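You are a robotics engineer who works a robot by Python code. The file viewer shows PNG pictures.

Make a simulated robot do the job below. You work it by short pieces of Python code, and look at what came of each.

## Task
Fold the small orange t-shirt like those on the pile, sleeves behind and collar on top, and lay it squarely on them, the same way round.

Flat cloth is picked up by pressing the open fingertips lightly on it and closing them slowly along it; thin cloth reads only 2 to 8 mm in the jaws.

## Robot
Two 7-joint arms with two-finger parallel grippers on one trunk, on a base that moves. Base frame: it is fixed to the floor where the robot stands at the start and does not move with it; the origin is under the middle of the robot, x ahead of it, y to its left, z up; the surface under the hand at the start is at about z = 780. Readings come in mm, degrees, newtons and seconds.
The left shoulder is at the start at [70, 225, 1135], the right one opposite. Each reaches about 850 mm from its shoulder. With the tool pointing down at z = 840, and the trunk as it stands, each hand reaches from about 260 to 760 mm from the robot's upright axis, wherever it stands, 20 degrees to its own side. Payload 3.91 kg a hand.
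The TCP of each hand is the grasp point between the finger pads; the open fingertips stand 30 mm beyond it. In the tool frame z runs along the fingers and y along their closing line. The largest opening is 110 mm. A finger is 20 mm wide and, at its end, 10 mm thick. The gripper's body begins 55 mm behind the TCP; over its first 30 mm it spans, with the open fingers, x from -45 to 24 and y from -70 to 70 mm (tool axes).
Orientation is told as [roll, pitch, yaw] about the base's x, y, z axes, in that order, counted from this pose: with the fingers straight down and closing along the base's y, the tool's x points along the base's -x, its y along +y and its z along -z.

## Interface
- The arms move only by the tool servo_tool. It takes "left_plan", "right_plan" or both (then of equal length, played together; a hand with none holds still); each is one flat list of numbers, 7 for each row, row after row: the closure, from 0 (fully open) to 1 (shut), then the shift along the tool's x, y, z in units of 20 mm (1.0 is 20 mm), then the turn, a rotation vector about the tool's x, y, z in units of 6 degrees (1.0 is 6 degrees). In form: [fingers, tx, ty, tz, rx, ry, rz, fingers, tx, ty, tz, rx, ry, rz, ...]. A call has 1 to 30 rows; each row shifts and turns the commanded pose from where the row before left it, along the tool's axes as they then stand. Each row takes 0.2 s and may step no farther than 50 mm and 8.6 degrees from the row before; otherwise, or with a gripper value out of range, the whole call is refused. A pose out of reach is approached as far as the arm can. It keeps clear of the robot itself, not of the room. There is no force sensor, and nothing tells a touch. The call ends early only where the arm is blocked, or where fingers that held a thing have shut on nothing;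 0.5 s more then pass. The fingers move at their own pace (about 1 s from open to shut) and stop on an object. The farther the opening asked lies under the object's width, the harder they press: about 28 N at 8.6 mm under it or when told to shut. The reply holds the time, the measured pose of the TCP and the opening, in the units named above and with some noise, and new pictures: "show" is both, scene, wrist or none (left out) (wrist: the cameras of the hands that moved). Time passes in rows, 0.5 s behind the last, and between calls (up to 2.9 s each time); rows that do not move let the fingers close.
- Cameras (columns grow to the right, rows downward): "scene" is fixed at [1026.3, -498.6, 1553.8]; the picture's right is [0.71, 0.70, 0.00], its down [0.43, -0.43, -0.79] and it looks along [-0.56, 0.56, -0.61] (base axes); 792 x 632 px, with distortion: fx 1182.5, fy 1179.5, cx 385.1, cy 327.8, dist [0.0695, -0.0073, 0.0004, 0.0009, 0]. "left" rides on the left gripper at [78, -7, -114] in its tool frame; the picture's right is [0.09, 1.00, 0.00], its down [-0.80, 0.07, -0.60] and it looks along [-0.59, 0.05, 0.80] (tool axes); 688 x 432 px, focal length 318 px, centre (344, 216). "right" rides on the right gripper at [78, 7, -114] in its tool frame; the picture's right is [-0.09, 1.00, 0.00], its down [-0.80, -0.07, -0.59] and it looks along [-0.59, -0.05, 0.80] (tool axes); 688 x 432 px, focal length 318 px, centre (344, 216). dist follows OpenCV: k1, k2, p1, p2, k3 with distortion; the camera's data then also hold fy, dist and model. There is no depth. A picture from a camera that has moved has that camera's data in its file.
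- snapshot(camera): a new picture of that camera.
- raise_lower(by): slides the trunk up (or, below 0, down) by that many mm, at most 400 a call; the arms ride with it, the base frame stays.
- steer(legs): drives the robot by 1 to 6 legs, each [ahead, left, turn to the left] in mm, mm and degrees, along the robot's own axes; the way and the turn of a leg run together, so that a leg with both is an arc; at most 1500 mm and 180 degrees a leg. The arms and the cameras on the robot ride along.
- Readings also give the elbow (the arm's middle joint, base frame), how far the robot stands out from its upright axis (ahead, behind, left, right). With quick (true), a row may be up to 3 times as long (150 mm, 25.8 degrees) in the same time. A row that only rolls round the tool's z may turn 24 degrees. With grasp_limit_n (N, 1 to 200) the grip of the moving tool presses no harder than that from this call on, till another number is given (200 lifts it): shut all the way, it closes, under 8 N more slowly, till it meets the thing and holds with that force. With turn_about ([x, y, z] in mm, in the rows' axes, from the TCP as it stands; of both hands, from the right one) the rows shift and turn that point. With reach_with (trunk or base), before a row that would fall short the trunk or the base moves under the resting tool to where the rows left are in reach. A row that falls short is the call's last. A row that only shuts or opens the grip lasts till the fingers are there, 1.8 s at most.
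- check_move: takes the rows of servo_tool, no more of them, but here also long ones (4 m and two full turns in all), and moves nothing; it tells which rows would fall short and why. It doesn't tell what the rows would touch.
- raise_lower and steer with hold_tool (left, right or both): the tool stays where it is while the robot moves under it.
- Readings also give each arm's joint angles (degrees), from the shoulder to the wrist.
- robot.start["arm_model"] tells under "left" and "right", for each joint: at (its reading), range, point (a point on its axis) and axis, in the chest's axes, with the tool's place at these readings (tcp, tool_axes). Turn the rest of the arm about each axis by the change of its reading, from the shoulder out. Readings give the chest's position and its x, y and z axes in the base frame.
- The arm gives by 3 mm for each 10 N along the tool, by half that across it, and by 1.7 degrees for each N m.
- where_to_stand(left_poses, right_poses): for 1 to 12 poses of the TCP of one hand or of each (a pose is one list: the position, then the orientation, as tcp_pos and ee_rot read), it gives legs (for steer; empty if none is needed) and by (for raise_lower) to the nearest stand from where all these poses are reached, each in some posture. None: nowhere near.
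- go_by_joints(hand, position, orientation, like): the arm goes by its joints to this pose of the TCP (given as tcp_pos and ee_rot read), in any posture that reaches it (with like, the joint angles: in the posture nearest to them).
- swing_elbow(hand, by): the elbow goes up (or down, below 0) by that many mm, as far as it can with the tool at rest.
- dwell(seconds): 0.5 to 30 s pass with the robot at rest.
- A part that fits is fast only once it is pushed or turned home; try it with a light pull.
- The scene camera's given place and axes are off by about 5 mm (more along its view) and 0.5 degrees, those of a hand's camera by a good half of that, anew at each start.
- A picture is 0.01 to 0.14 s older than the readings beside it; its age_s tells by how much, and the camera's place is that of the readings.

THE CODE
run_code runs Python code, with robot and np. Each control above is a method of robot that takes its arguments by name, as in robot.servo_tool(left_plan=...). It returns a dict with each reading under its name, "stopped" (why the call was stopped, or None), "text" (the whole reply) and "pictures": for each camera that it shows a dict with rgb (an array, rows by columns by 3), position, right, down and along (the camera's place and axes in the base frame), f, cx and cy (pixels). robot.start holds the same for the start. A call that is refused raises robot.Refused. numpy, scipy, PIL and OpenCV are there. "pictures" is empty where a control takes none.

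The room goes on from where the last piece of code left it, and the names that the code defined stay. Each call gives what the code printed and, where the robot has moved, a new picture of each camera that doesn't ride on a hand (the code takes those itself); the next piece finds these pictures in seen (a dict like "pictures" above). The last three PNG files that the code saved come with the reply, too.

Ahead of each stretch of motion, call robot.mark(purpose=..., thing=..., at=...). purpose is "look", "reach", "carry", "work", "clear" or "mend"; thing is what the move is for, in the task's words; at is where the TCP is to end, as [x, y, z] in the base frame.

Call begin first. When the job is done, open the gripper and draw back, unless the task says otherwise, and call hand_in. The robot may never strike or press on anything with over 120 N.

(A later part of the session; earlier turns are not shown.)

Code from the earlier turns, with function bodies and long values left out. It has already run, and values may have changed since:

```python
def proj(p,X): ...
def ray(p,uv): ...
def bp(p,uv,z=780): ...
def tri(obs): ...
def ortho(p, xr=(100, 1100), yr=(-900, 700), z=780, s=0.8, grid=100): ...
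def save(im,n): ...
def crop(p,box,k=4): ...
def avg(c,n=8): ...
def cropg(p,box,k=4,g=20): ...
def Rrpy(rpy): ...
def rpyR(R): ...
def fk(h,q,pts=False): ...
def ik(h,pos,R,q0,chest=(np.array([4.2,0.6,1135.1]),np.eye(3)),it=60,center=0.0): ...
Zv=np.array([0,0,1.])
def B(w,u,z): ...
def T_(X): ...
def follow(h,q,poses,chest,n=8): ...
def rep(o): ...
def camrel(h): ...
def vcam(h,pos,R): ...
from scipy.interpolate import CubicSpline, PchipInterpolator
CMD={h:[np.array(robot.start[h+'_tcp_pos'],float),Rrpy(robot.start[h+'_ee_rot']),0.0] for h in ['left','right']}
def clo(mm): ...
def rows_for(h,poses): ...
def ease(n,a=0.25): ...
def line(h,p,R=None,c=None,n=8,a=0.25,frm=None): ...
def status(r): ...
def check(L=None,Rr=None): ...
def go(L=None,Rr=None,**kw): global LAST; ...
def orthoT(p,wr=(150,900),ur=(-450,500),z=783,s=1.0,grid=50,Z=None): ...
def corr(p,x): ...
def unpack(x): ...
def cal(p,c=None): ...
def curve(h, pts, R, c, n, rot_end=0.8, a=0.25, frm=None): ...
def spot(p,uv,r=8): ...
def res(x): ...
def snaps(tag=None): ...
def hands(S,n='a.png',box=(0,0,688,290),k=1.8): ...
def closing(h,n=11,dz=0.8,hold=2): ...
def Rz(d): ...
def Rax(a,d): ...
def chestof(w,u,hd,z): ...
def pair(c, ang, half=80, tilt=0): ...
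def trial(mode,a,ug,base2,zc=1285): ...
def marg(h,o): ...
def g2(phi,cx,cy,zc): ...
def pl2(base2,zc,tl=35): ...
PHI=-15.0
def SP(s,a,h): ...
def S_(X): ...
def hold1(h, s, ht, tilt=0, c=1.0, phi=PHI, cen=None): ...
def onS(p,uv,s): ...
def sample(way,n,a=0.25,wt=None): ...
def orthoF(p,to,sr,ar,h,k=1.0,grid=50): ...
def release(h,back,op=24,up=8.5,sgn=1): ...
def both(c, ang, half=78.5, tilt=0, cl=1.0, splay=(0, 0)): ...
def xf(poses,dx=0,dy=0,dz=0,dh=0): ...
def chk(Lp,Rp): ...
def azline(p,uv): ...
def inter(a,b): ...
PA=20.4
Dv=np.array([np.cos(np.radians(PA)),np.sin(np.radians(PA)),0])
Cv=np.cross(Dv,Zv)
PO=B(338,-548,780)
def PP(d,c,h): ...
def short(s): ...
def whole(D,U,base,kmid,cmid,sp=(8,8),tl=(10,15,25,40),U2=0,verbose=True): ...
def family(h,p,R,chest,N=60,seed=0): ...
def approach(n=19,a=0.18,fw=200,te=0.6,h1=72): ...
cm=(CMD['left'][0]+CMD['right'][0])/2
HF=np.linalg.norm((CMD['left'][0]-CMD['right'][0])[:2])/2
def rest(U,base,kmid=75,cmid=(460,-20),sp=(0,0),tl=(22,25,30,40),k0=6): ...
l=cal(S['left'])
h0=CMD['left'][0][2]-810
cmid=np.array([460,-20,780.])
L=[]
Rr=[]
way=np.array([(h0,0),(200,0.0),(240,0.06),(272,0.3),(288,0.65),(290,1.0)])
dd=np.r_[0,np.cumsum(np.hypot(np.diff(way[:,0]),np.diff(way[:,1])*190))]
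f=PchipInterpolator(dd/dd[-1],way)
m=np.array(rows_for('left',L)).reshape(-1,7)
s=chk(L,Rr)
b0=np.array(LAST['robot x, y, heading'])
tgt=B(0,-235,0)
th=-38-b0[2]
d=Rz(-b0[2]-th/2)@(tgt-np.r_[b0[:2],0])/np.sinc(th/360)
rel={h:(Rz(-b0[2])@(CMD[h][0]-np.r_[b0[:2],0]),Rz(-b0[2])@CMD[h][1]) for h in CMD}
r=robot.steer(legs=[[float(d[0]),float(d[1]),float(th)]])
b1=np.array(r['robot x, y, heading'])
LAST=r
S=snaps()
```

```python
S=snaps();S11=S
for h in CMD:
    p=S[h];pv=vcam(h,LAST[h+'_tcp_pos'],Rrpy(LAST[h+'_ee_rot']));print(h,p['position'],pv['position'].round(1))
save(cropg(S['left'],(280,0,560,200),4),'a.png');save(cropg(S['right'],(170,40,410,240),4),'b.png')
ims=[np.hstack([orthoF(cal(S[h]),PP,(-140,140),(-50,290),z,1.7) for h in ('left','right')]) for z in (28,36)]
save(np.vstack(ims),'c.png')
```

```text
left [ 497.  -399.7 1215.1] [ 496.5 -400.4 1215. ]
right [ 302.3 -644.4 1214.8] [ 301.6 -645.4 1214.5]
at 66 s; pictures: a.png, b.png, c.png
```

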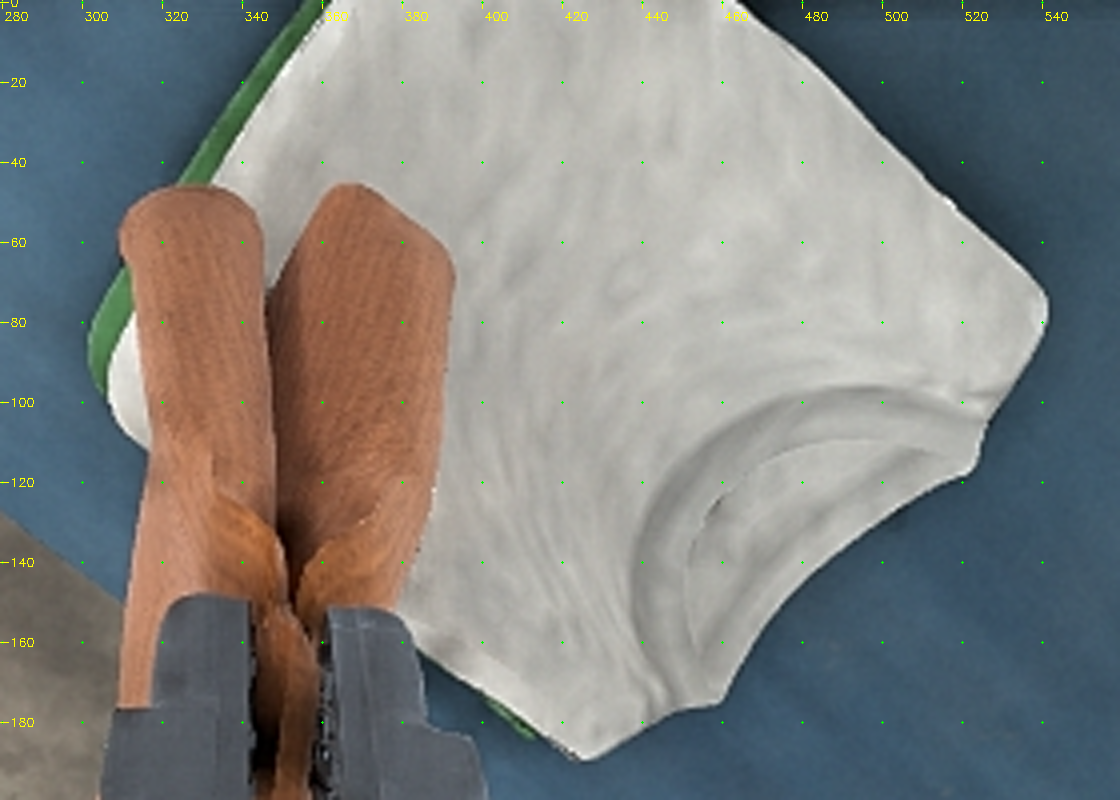

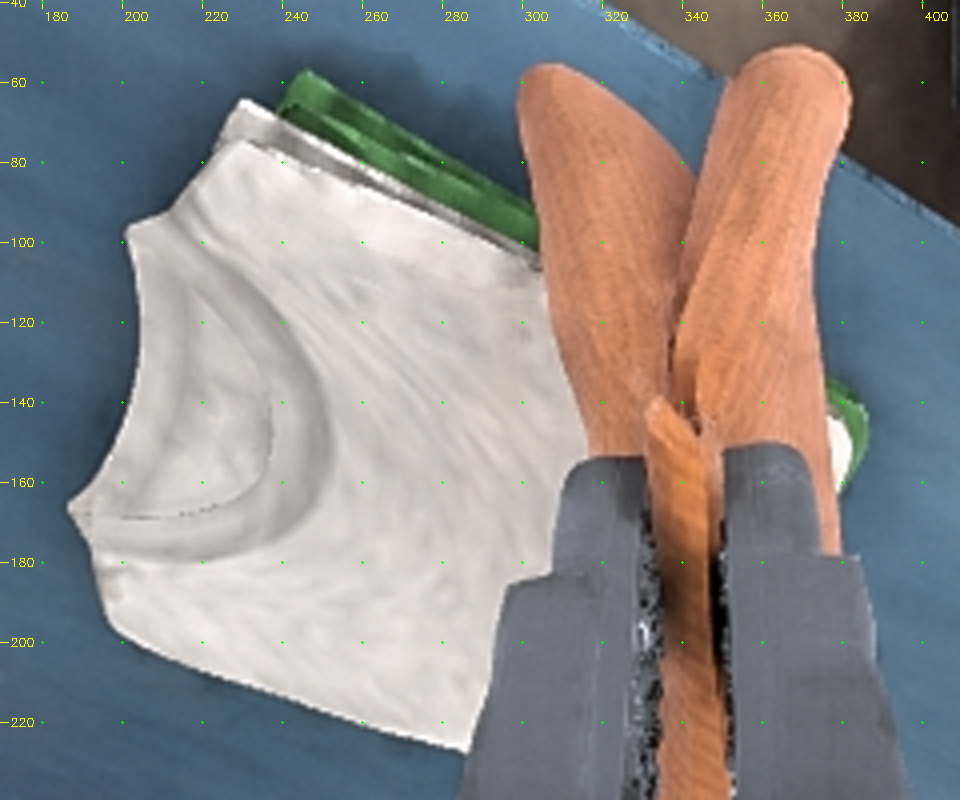

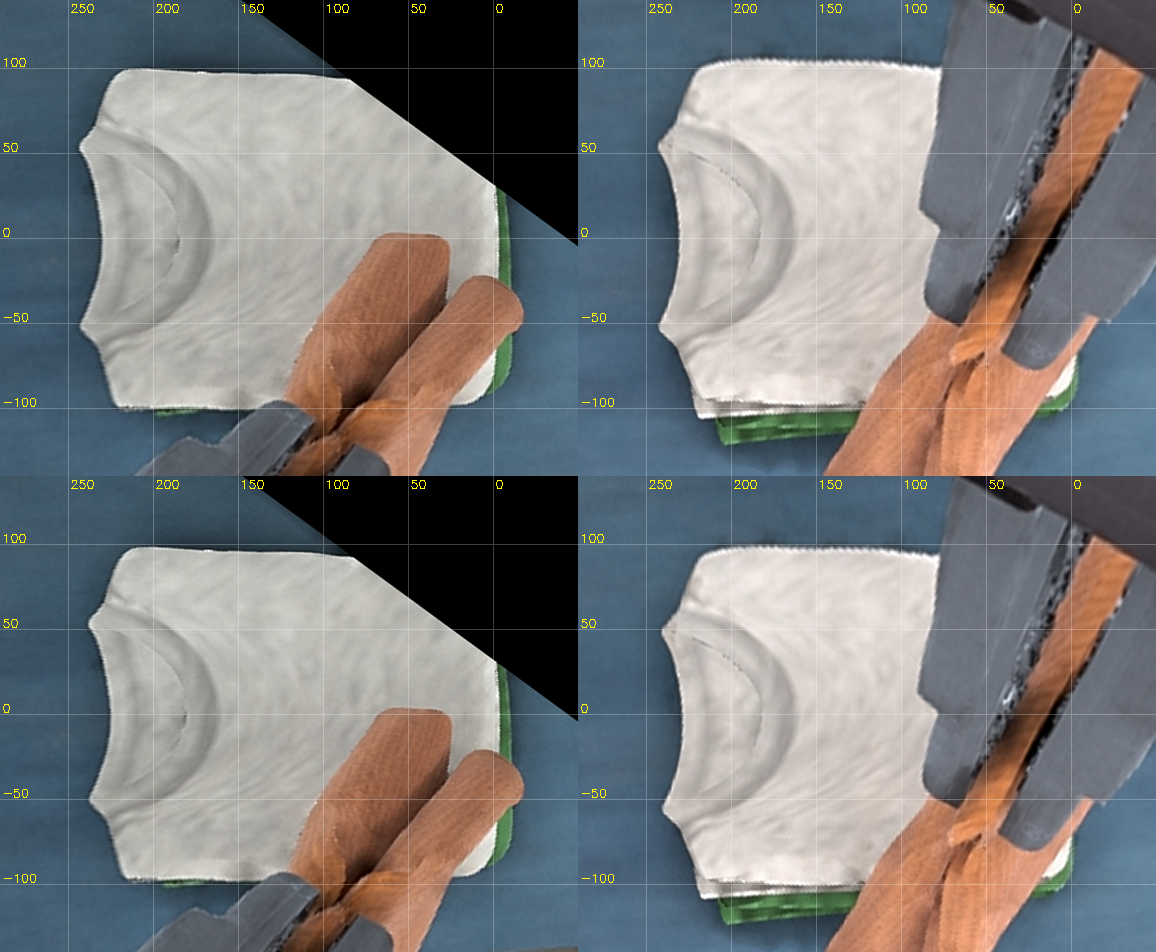

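```python
off=np.mean([np.array(LAST[h+'_tcp_pos'])-CMD[h][0] for h in CMD],0)-Rz(-38.6)@B(-1.6,0.2,0)+[0.3,0.4,0];off[2]=0;print(off)
for h in CMD: CMD[h][0]=CMD[h][0]+off
def P_(X): d=np.asarray(X)-PO;return np.stack([d@Dv,d@Cv,d[...,2]],-1)
cA=(CMD['left'][0]+CMD['right'][0])/2-[0,0,30];dl=CMD['left'][0]-CMD['right'][0];angA=np.degrees(np.arctan2(dl[1],dl[0]));print(P_(cA),angA)
def toStart(c1,h1,t1,n=14):
    Lp=[];Rp=[];a=P_(cA)
    for k in ease(n,0.3):
        k=min(k,1);e=both(PP(a[0]*(1-k),a[1]+(c1-a[1])*k,a[2]+(h1-a[2])*k**4),angA+(PA-angA)*k,half=HF,tilt=-t1*k);Lp.append(e[0]);Rp.append(e[1])
    return Lp,Rp
for c1,t1 in [(285,25),(300,28),(315,32)]:
    Lp,Rp=toStart(c1,262,t1)
    ex=[both(PP(0,c,h),PA,half=HF,tilt=-t) for c,h,t in [(c1-8,240,t1),(235,228,t1),(175,192,30),(112,135,33),(62,85,37),(20,50,40),(-12,62,40),(-28,105,40)]]
    print(c1,t1,short(chk(Lp+[e[0] for e in ex],Rp+[e[1] for e in ex])))
```

```text
[ 6.38254034 -8.32312278  0.        ]
[-95.00927416  62.30476265 290.        ] 51.39999999999999
285 25 every row is in reach
300 28 every row is in reach
315 32 every row is in reach
at 66 s; pictures: scene
```

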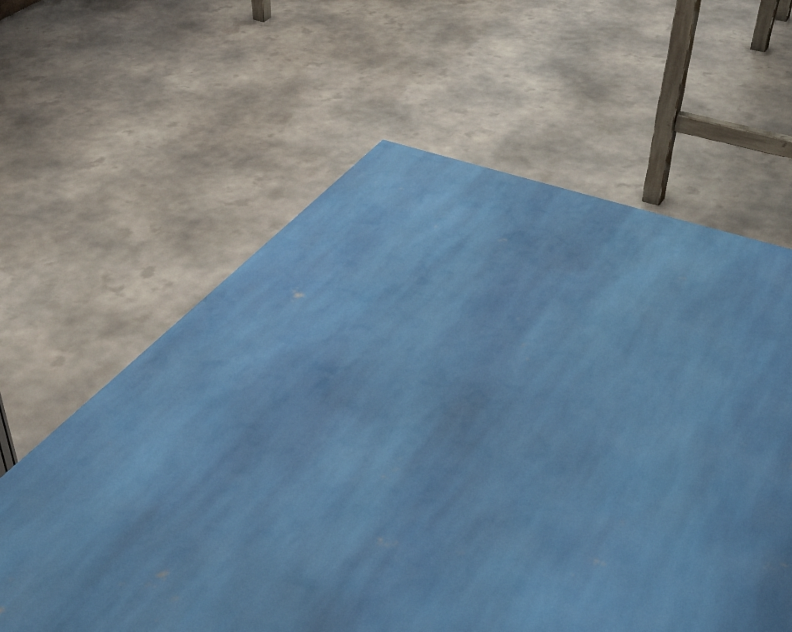

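```python
L,Rr=toStart(290,262,26,n=17)
print(chk(L,Rr))
robot.mark(purpose='carry',thing='small orange t-shirt',at=[float(v) for v in Rr[-1][0]])
r=go(L,Rr)
S=snaps();S12=S;hands(S,box=(0,0,688,290))
```

```text
every row is in reach
t 70.9 stopped None
left wuz [ 438.4 -816.1 1071.2] err [-0.7  1.4  2.2] rot [26.0, 0.1, -159.6] rerr 0.1 open 7.6 q [86.9, -4.7, -129.1, 31.8, -36.7, 21.1, 25.6]
right wuz [ 281.8 -829.4 1068. ] err [-0.4  1.  -1. ] rot [-25.9, -0.2, 20.4] rerr 0.22 open 8.0 q [90.3, 8.9, -116.7, 60.8, -64.2, -13.2, 85.8]
chest [64.9, -230.8, 1428.9] base [54.7, -219.3, -38.5]
at 72 s; pictures: scene, a.png
```

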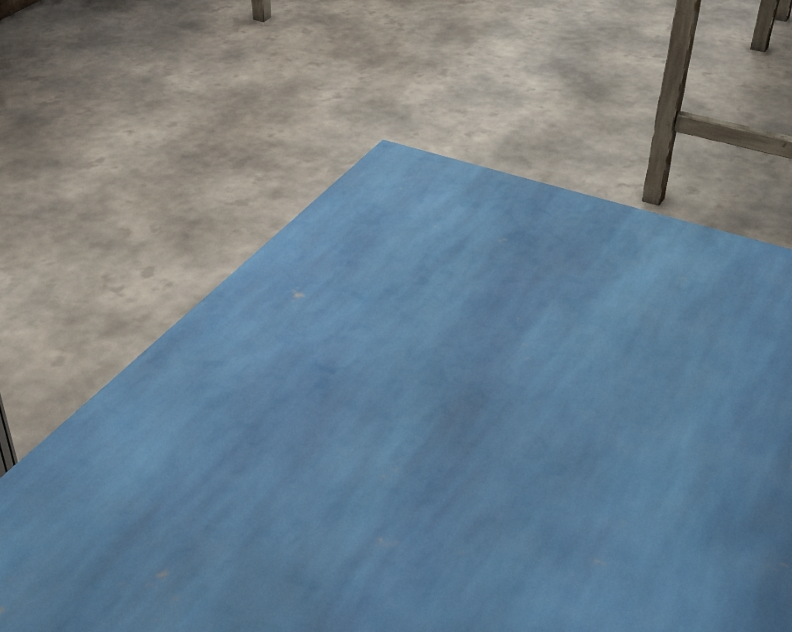

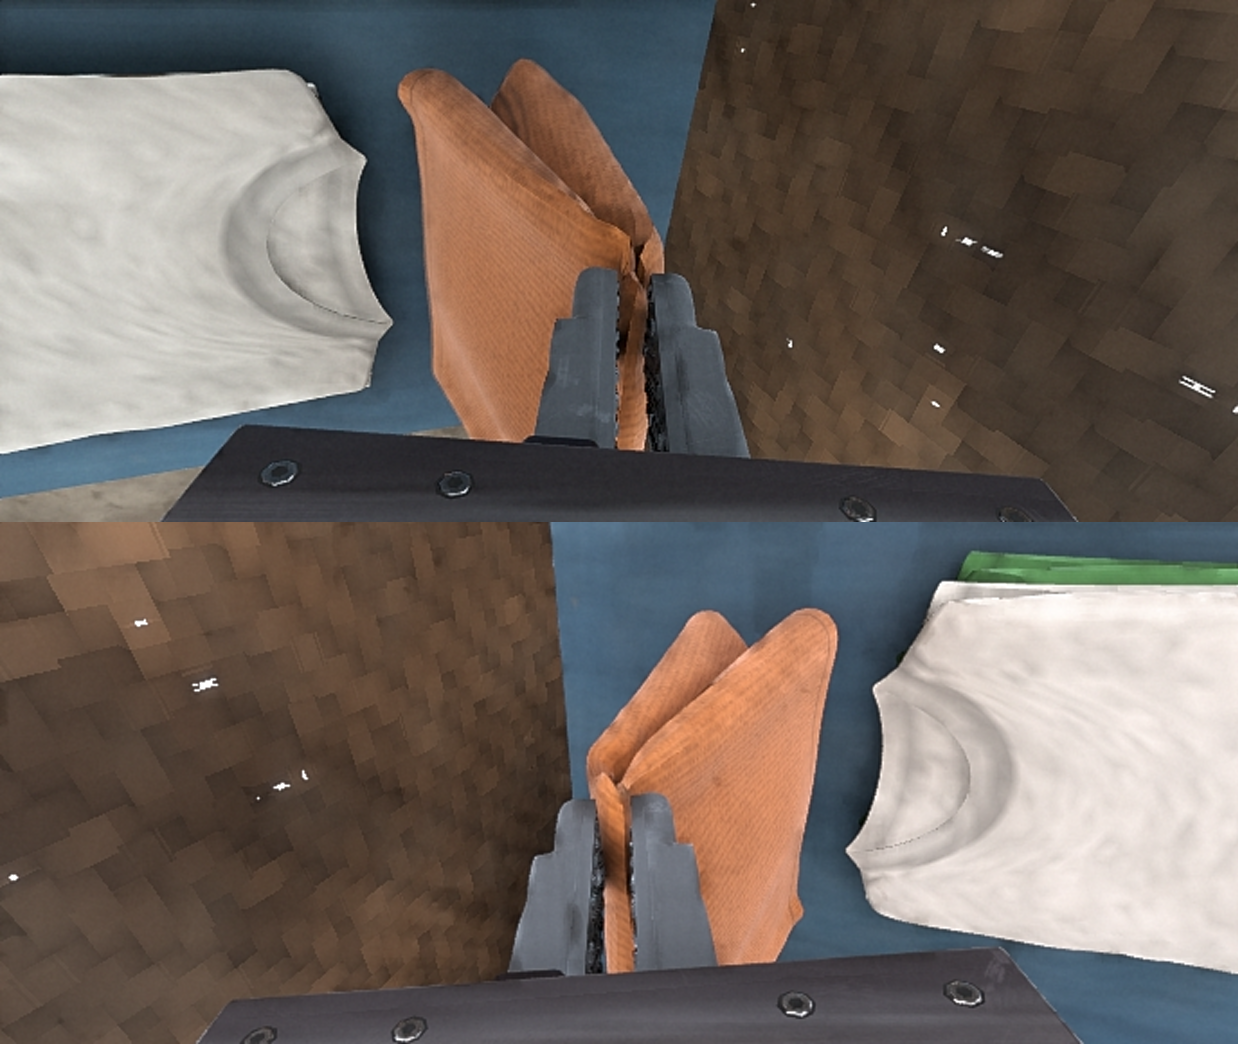

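```python
l,rr=cal(S12['left']),cal(S12['right'])
def t2(a,b):
    X,e=tri([(l,(a[0]/1.8,a[1]/1.8)),(rr,(b[0]/1.8,(b[1]-522)/1.8))]);return P_(X).round(1),e
print('hem far',t2((399,92),(803,912)));print('hem near',t2((434,372),(836,635)))
print('tip far',t2((366,160),(846,851)));print('tip near',t2((392,322),(873,690)))
print('scoop',t2((267,245),(970,775)))
print(P_(np.array(LAST['left_tcp_pos'])),P_(np.array(LAST['right_tcp_pos'])),P_(CMD['left'][0]),P_(CMD['right'][0]))
save(np.hstack([orthoF(p,PP,(-140,140),(-30,340),31,1.7) for p in (l,rr)]),'c.png')
```

```text
hem far (array([ 92.3, 262.2,  55.3]), [array([-0.5, -0. ]), array([-0.3, -0. ])])
hem near (array([-84.5, 263.4,  49.2]), [array([-0.2,  0. ]), array([-0.2,  0. ])])
tip far (array([ 53.3, 243. ,  31.3]), [array([-0.8,  0. ]), array([-0.7, -0.1])])
tip near (array([-51.8, 242.7,  30.1]), [array([-0.5,  0.1]), array([-0.6, -0. ])])
scoop (array([  1. , 182.2,  11.6]), [array([-0.7,  0.1]), array([-0.6, -0.1])])
[ 78.11990147 275.41155232 291.2       ] [-79.0891844  275.83971278 288.        ] [ 78.75       276.8488656  288.96382139] [-78.75       276.8488656  288.96382139]
at 72 s; pictures: c.png
```

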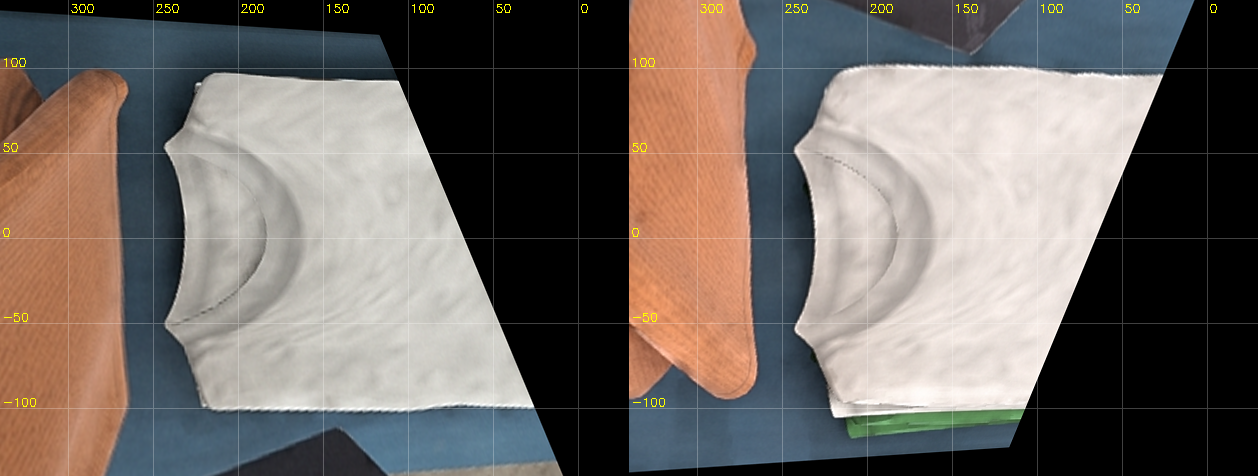

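```python
pts=sample([(290,262,26),(283,243,26),(264,231,26),(226,222,27),(172,190,30),(112,135,33)],17,0.2)
E=[both(PP(0.5,c,h),PA,half=HF,tilt=-t) for c,h,t in pts]
L=[(e[0][0]-[0,0,1.0],e[0][1],1.0) for e in E];Rr=[e[1] for e in E]
s=chk(L,Rr);print(s)
if s.startswith('every'):
    robot.mark(purpose='carry',thing='small orange t-shirt',at=[float(v) for v in Rr[-1][0]])
    r=go(L,Rr)
    S=snaps();S13=S;hands(S)
    save(np.hstack([orthoF(cal(S[h]),PP,(-140,140),(-30,340),36,1.7) for h in ('left','right')]),'c.png')
```

```text
every row is in reach
t 76.4 stopped None
left wuz [ 423.8 -635.9  940.8] err [-1.   0.9  1.6] rot [32.9, 0.0, -159.4] rerr 0.22 open 7.6 q [76.7, 30.4, -123.6, 80.2, -16.5, -15.3, 14.6]
right wuz [ 266.7 -648.5  939.7] err [-1.2  1.3 -0.5] rot [-32.9, 0.2, 20.2] rerr 0.3 open 8.0 q [73.9, -4.7, -122.4, 69.3, -68.0, -35.8, 112.9]
chest [64.8, -228.7, 1428.5] base [54.7, -219.3, -38.5]
at 76 s; pictures: scene, a.png, c.png
```

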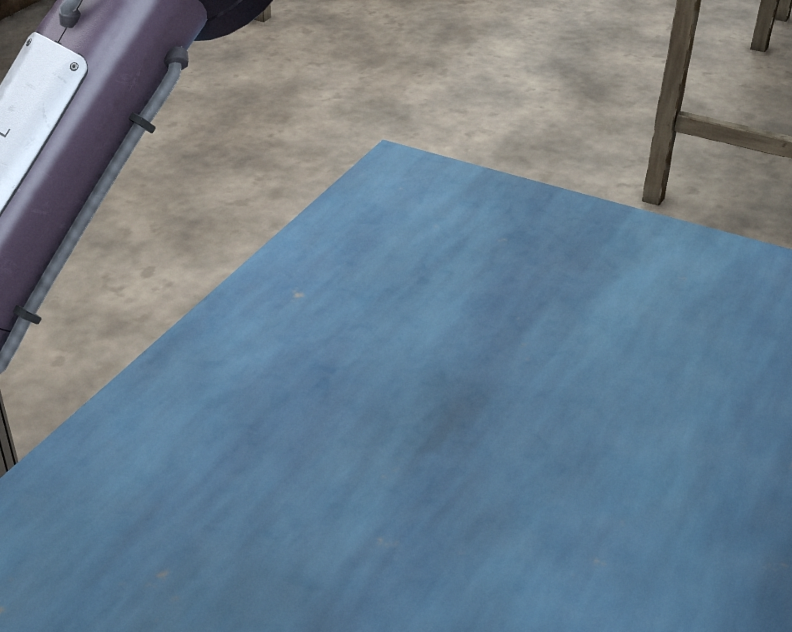

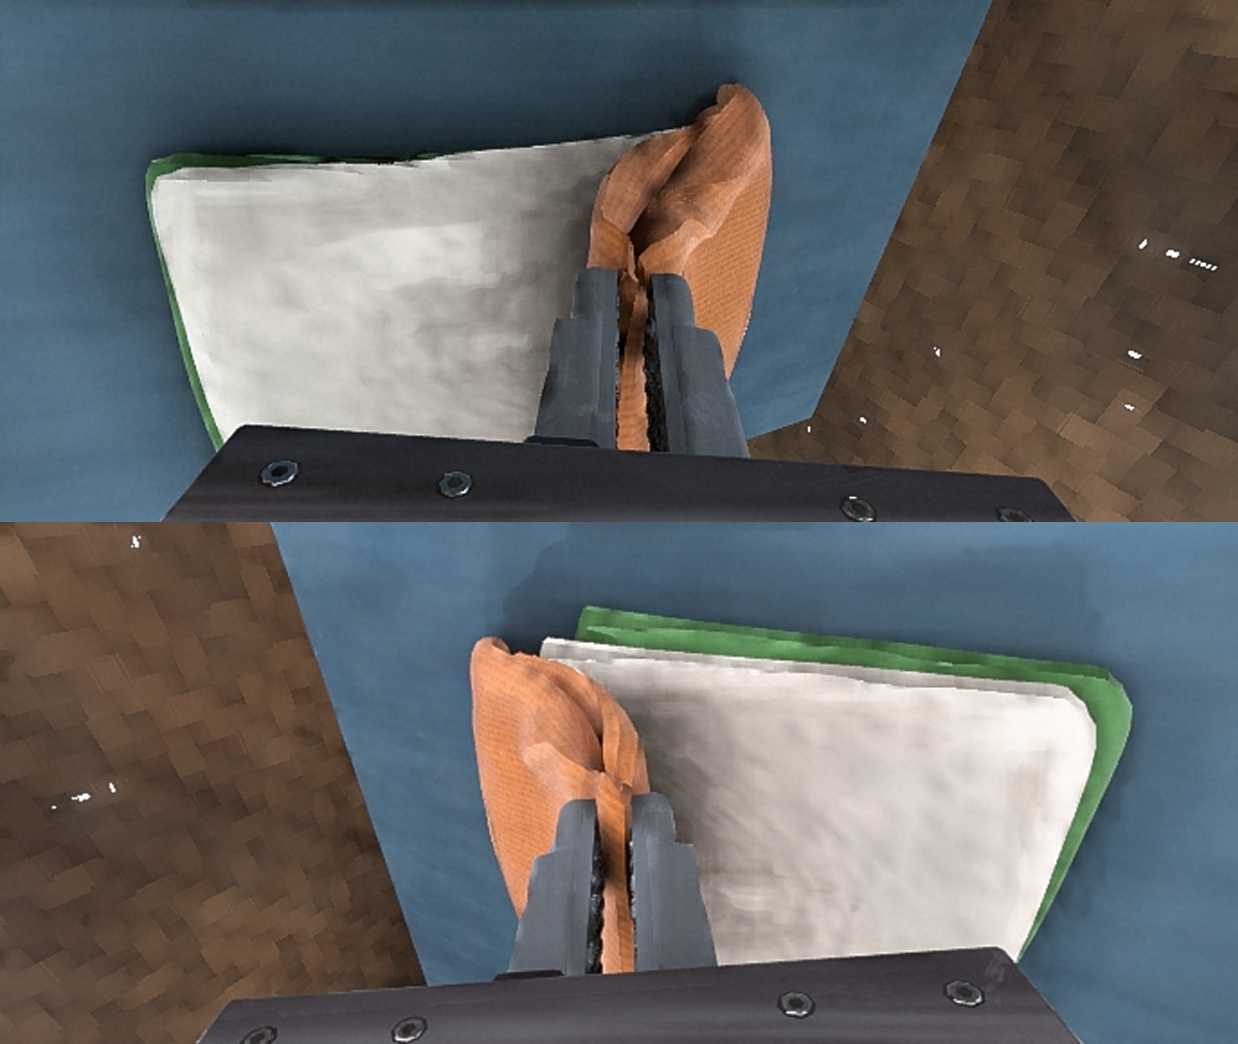

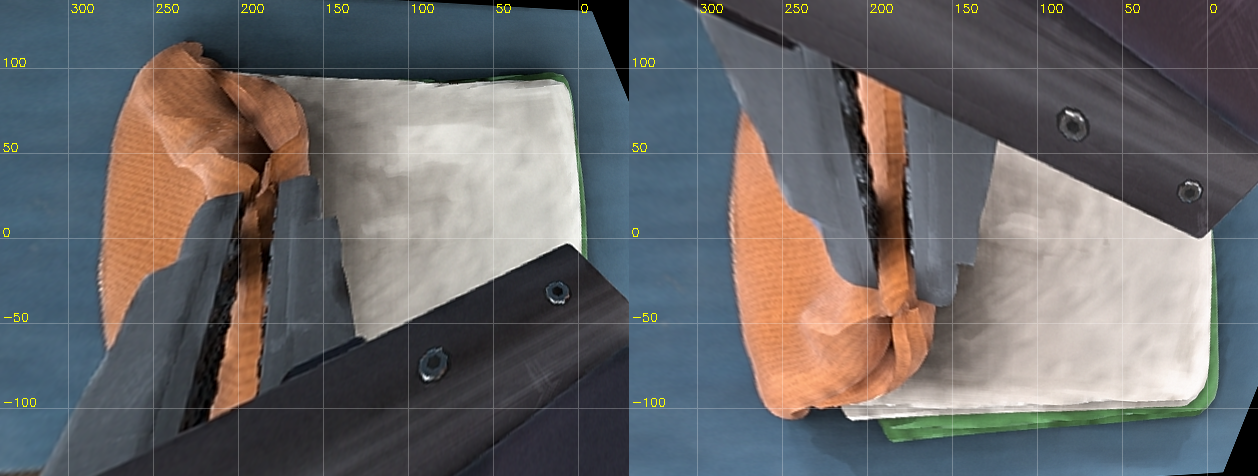

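```python
Sx={h:avg(h,8) for h in CMD}
save(cropg(Sx['left'],(310,30,450,220),6),'a.png');save(cropg(Sx['right'],(245,45,385,235),6),'b.png')
```

```text
at 76 s; pictures: a.png, b.png
```

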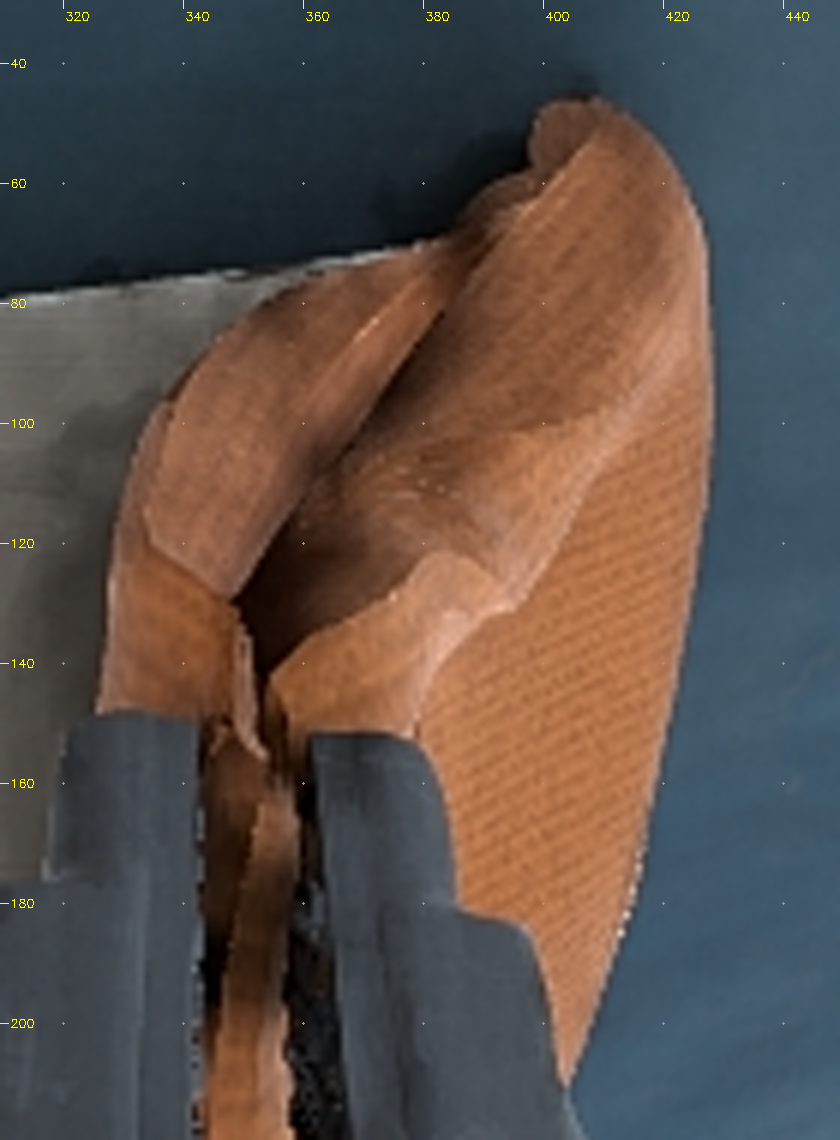

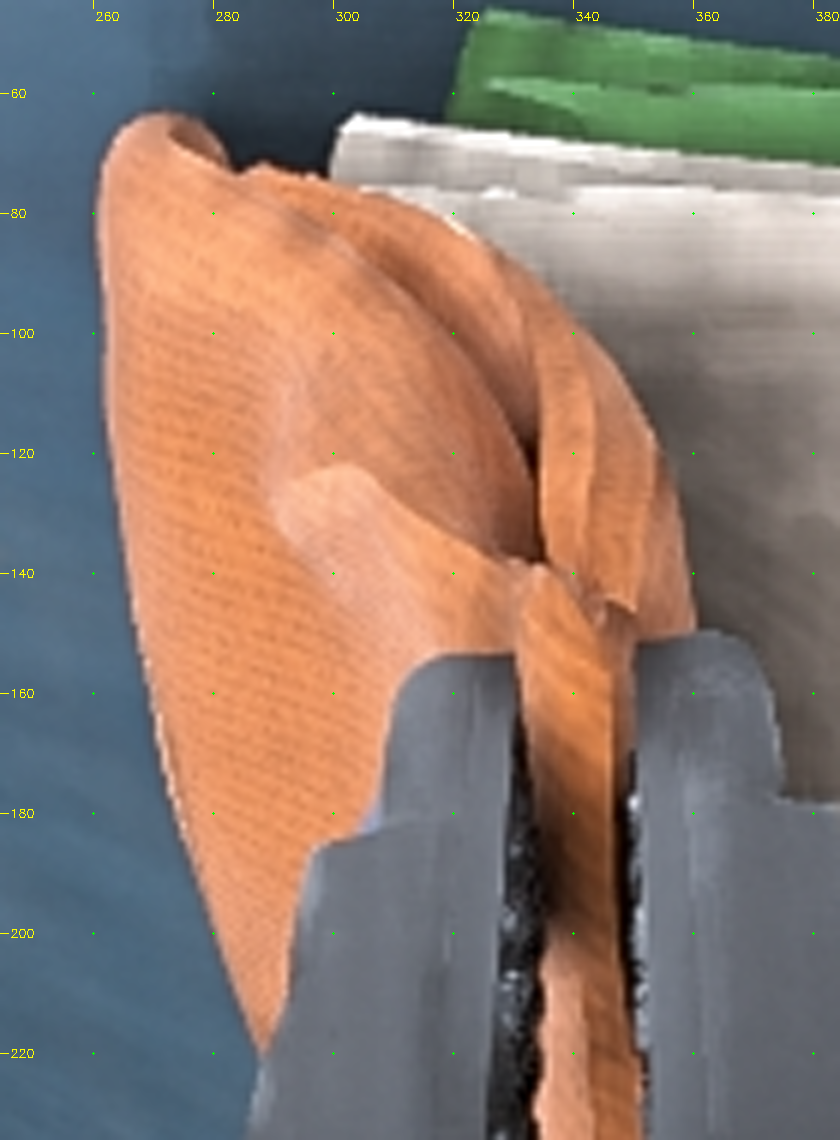

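```python
pts=sample([(112,135,33),(72,113,35),(42,85,38),(23,60,40)],11,0.3)
E=[both(PP(0.8,c,h),PA,half=HF,tilt=-t) for c,h,t in pts]
L=[(e[0][0]-[0,0,1.0],e[0][1],1.0) for e in E];Rr=[e[1] for e in E]
s=chk(L,Rr);print(s)
if s.startswith('every'):
    robot.mark(purpose='carry',thing='small orange t-shirt',at=[float(v) for v in Rr[-1][0]])
    r=go(L,Rr)
    S=snaps();S14=S;hands(S)
    save(np.hstack([orthoF(cal(S[h]),PP,(-140,140),(-50,320),45,1.7) for h in ('left','right')]),'c.png')
```

```text
every row is in reach
t 79.0 stopped None
left wuz [ 417.6 -544.8  863.7] err [0.1 0.3 1.7] rot [40.1, 0.4, -159.7] rerr 0.42 open 7.6 q [60.1, 39.5, -124.5, 81.5, 8.4, -18.8, -3.1]
right wuz [ 259.4 -556.8  863.2] err [-1.2  1.3  0.2] rot [-39.7, 0.3, 20.5] rerr 0.44 open 8.0 q [50.7, -12.5, -115.1, 52.9, -65.6, -60.8, 105.6]
chest [64.4, -226.9, 1428.7] base [54.7, -219.3, -38.5]
at 79 s; pictures: scene, a.png, c.png
```

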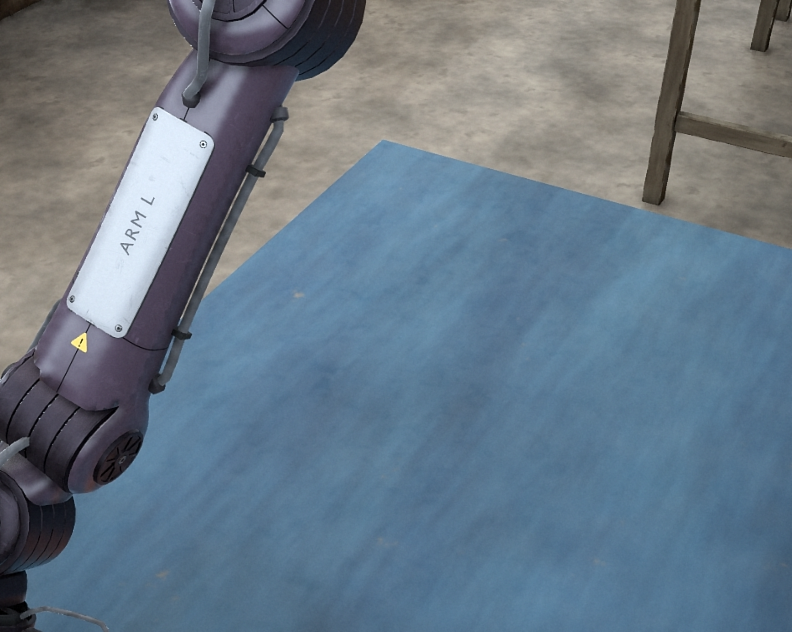

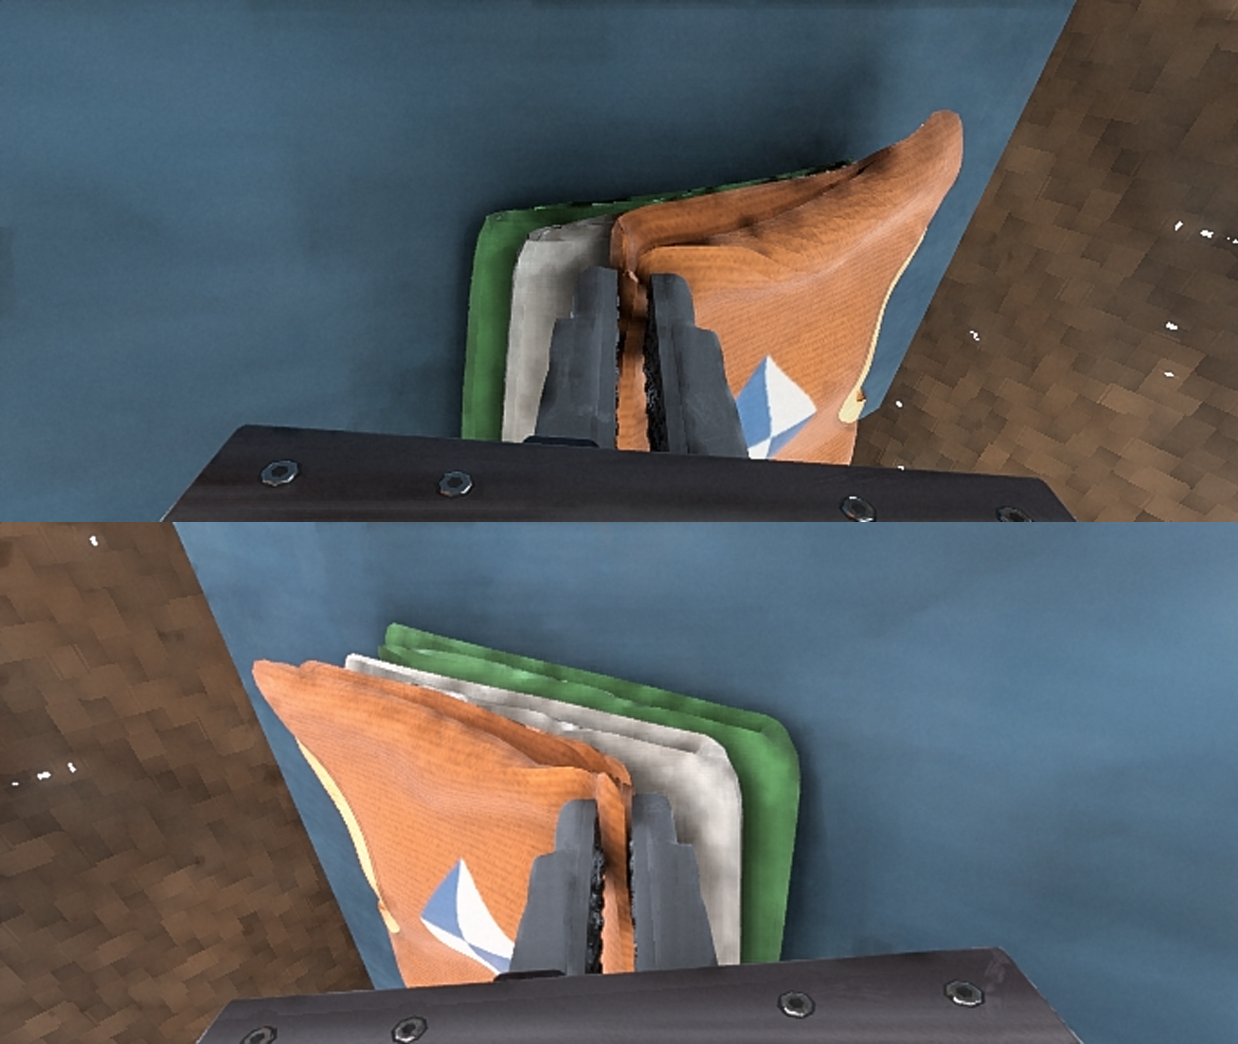

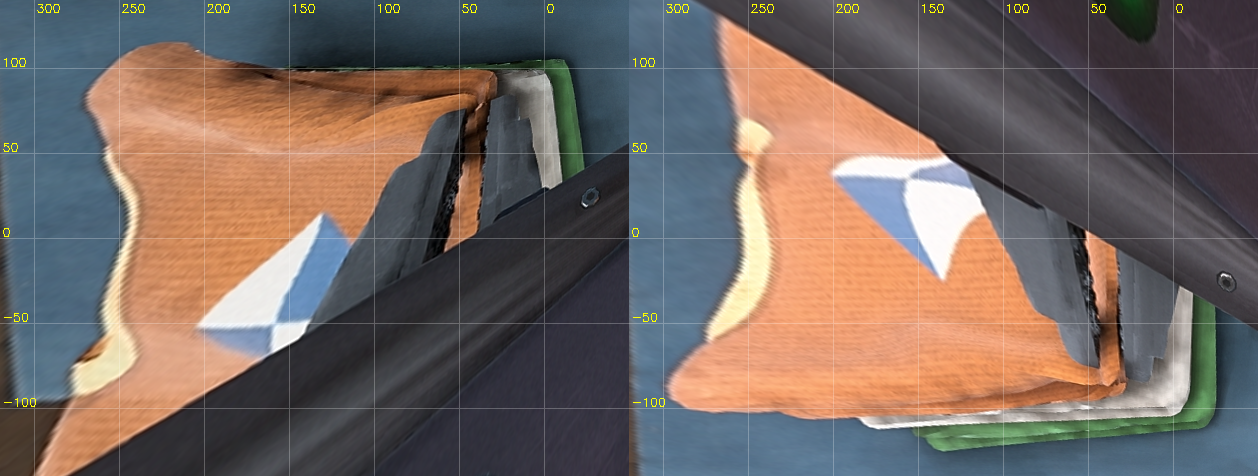

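```python
Sx={h:avg(h,8) for h in CMD}
l,rr=cal(Sx['left'],'left'),cal(Sx['right'],'right')
print('kite top',t2((816,411),(420,920)));print('kite c',t2((770,432),(463,944)))
save(cropg(Sx['left'],(320,50,550,270),5),'a.png');save(cropg(Sx['right'],(130,50,360,270),5),'b.png')
ims=[np.hstack([orthoF(p,PP,(-140,140),(-50,320),z,1.5) for p in (l,rr)]) for z in (60,75)]
save(np.vstack(ims),'c.png')
```

```text
kite top (array([ -4.2, 139.4,  72.8]), [array([-0.3, -0.1]), array([-0.3,  0.1])])
kite c (array([ -3.4, 108. ,  71. ]), [array([1. , 0.3]), array([ 1. , -0.3])])
at 79 s; pictures: a.png, b.png, c.png
```

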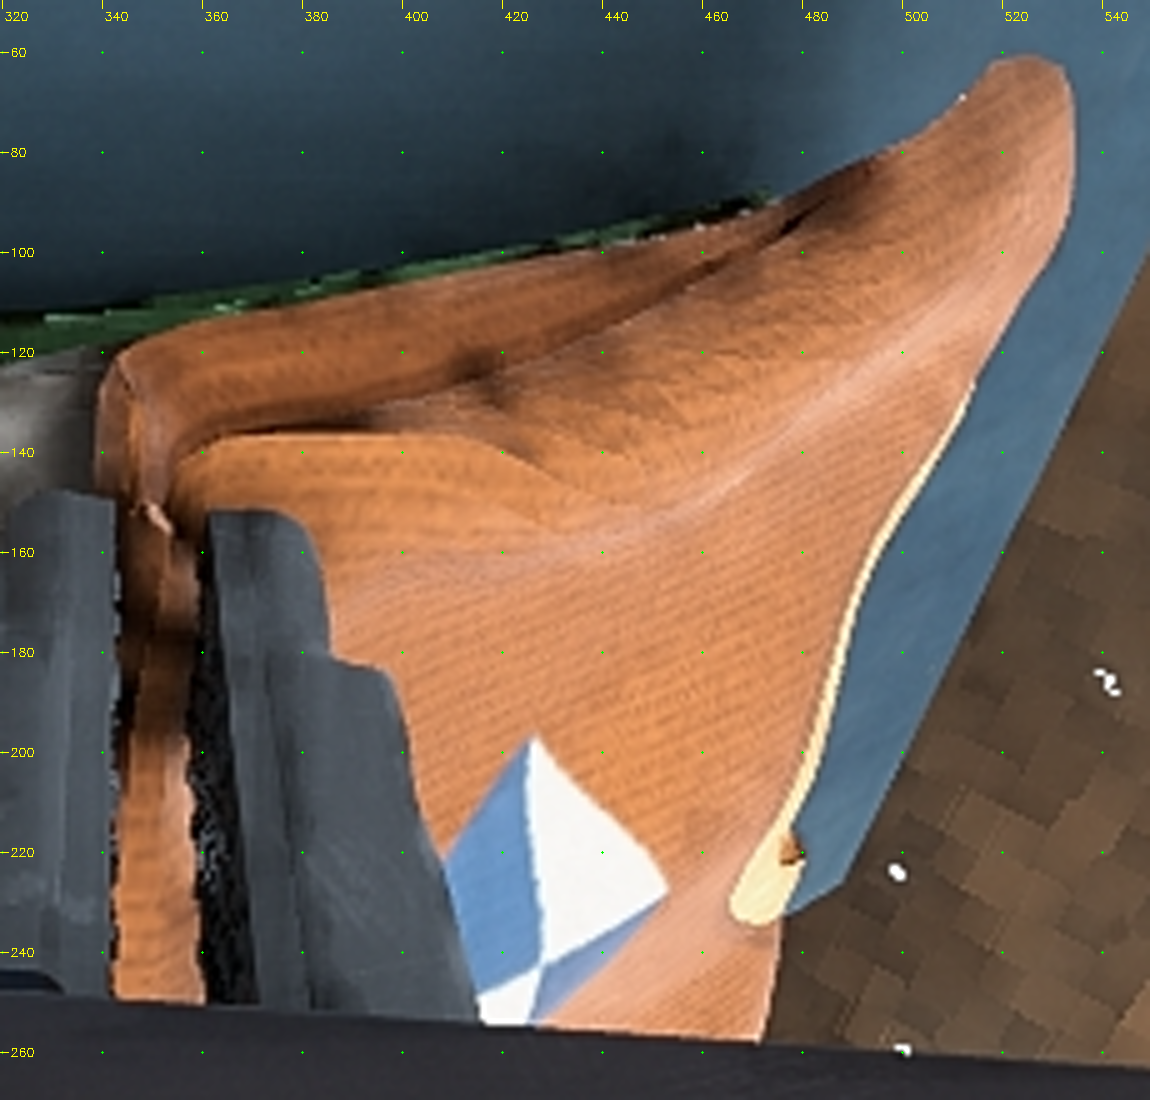

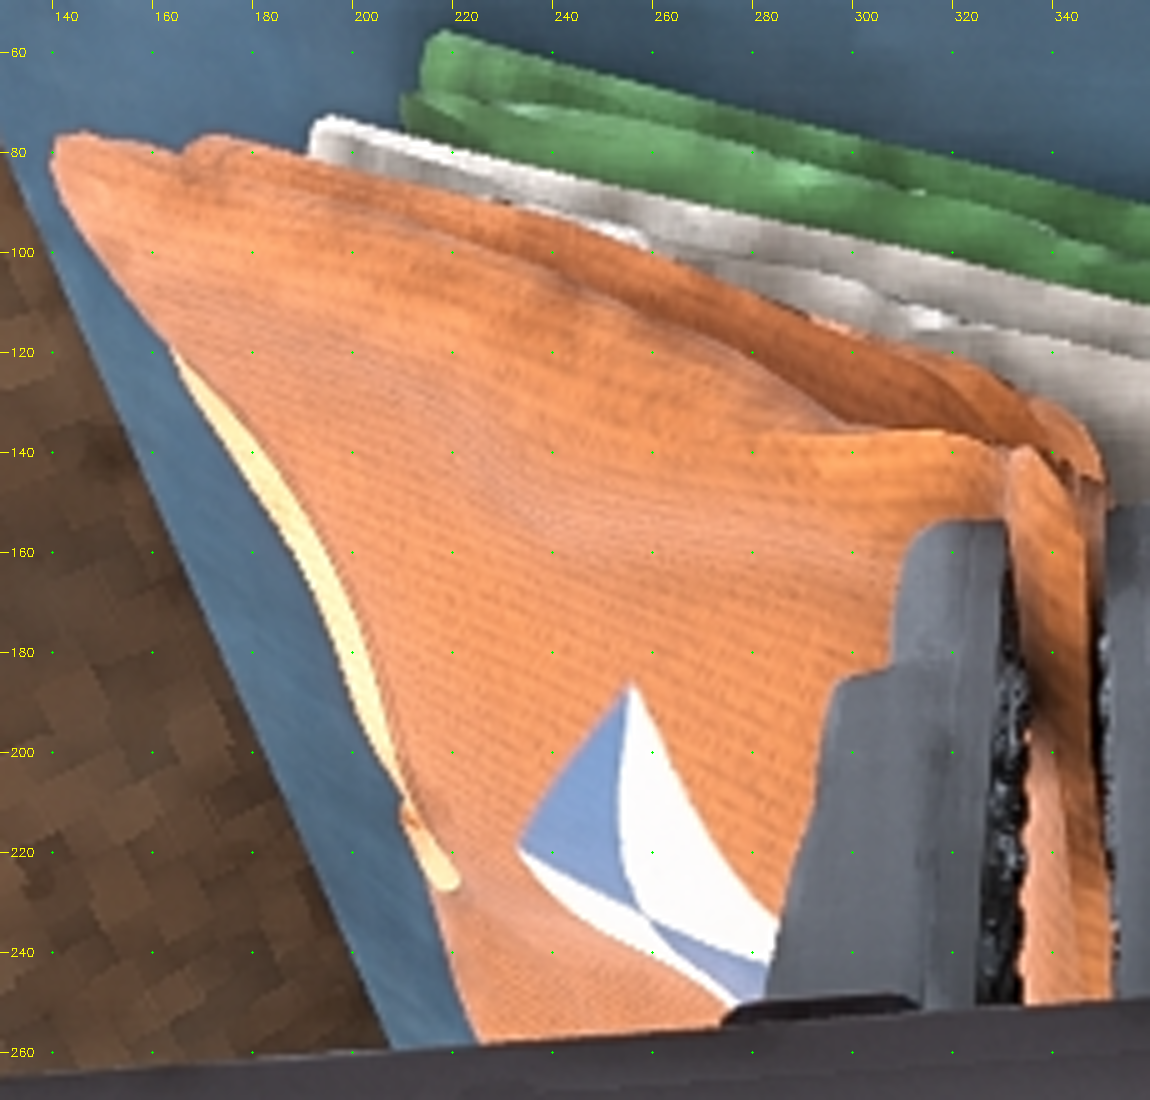

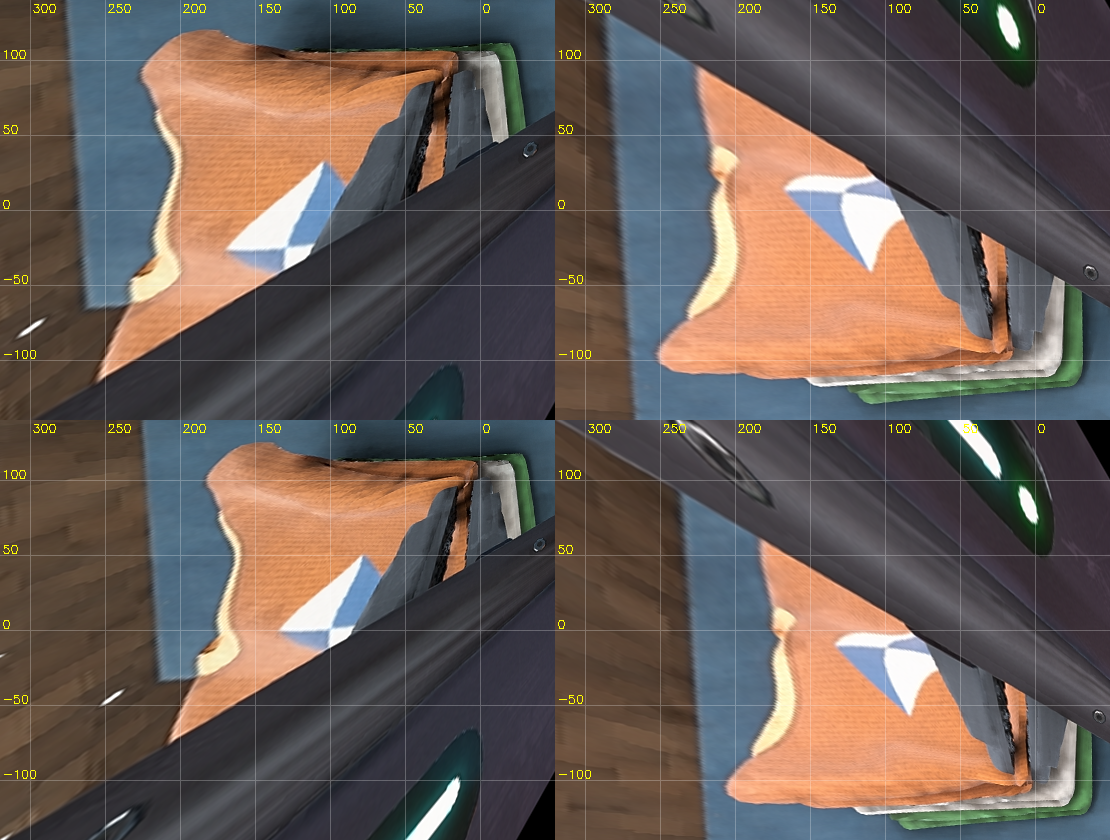

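```python
e=both(PP(0.5,19,50),PA,half=HF,tilt=-42)
L=line('left',e[0][0]-[0,0,1.5],e[0][1],n=4);Rr=line('right',e[1][0],e[1][1],n=4)
def release2(h,frm,back,out,op=30,up=9.5):
    p,R,c=frm;y=R[:,1]*np.sign(R[2,1])
    o=[(p+y*up*0.5,R,clo(19)),(p+y*up,R,clo(op))]
    o+=[(o[-1][0]+back*1.0,R,clo(op))]
    p1=o[-1][0]
    o+=curve(h,[p1+back*30+Zv*6,p1+back*38+Zv*45+out*10],R,clo(op),7,frm=o[-1],a=0.3)
    return o
L2=release2('left',L[-1],-Cv,Dv);R2=release2('right',Rr[-1],-Cv,-Dv)
print(chk(L+L2,Rr+R2))
```

```text
every row is in reach
at 79 s; pictures: scene
```

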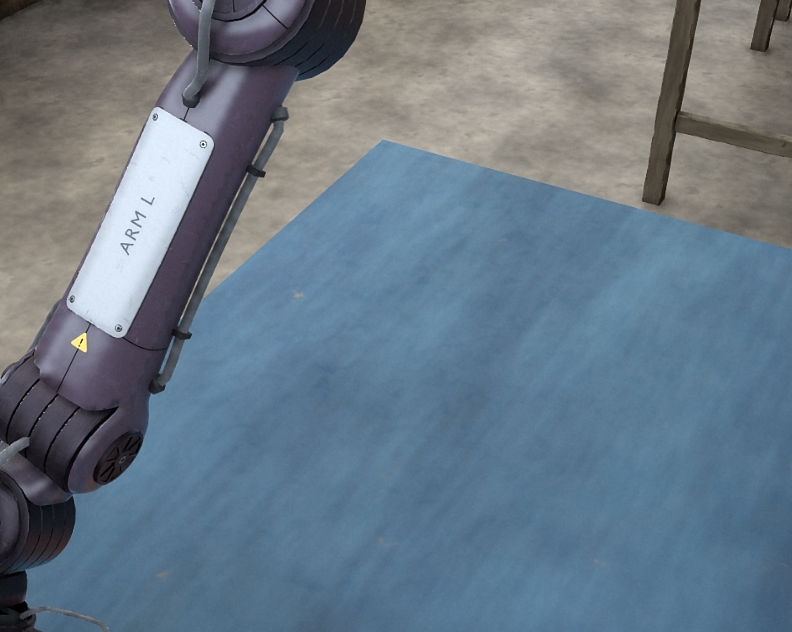

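```python
robot.mark(purpose='carry',thing='small orange t-shirt',at=[float(v) for v in Rr[-1][0]])
r=go(L,Rr)
S=snaps();S15=S;hands(S)
```

```text
t 80.3 stopped None
left wuz [ 416.5 -539.4  853. ] err [-0.4  1.   2.2] rot [42.1, -0.1, -159.7] rerr 0.17 open 8.0 q [55.2, 40.0, -121.2, 79.1, 11.8, -16.9, -6.8]
right wuz [ 258.6 -552.1  852.8] err [-1.4  1.3  0.5] rot [-42.1, 0.1, 20.5] rerr 0.17 open 8.4 q [47.6, -13.3, -114.8, 49.5, -61.5, -64.8, 101.7]
chest [63.8, -226.5, 1429.1] base [54.7, -219.3, -38.5]
at 80 s; pictures: scene, a.png
```

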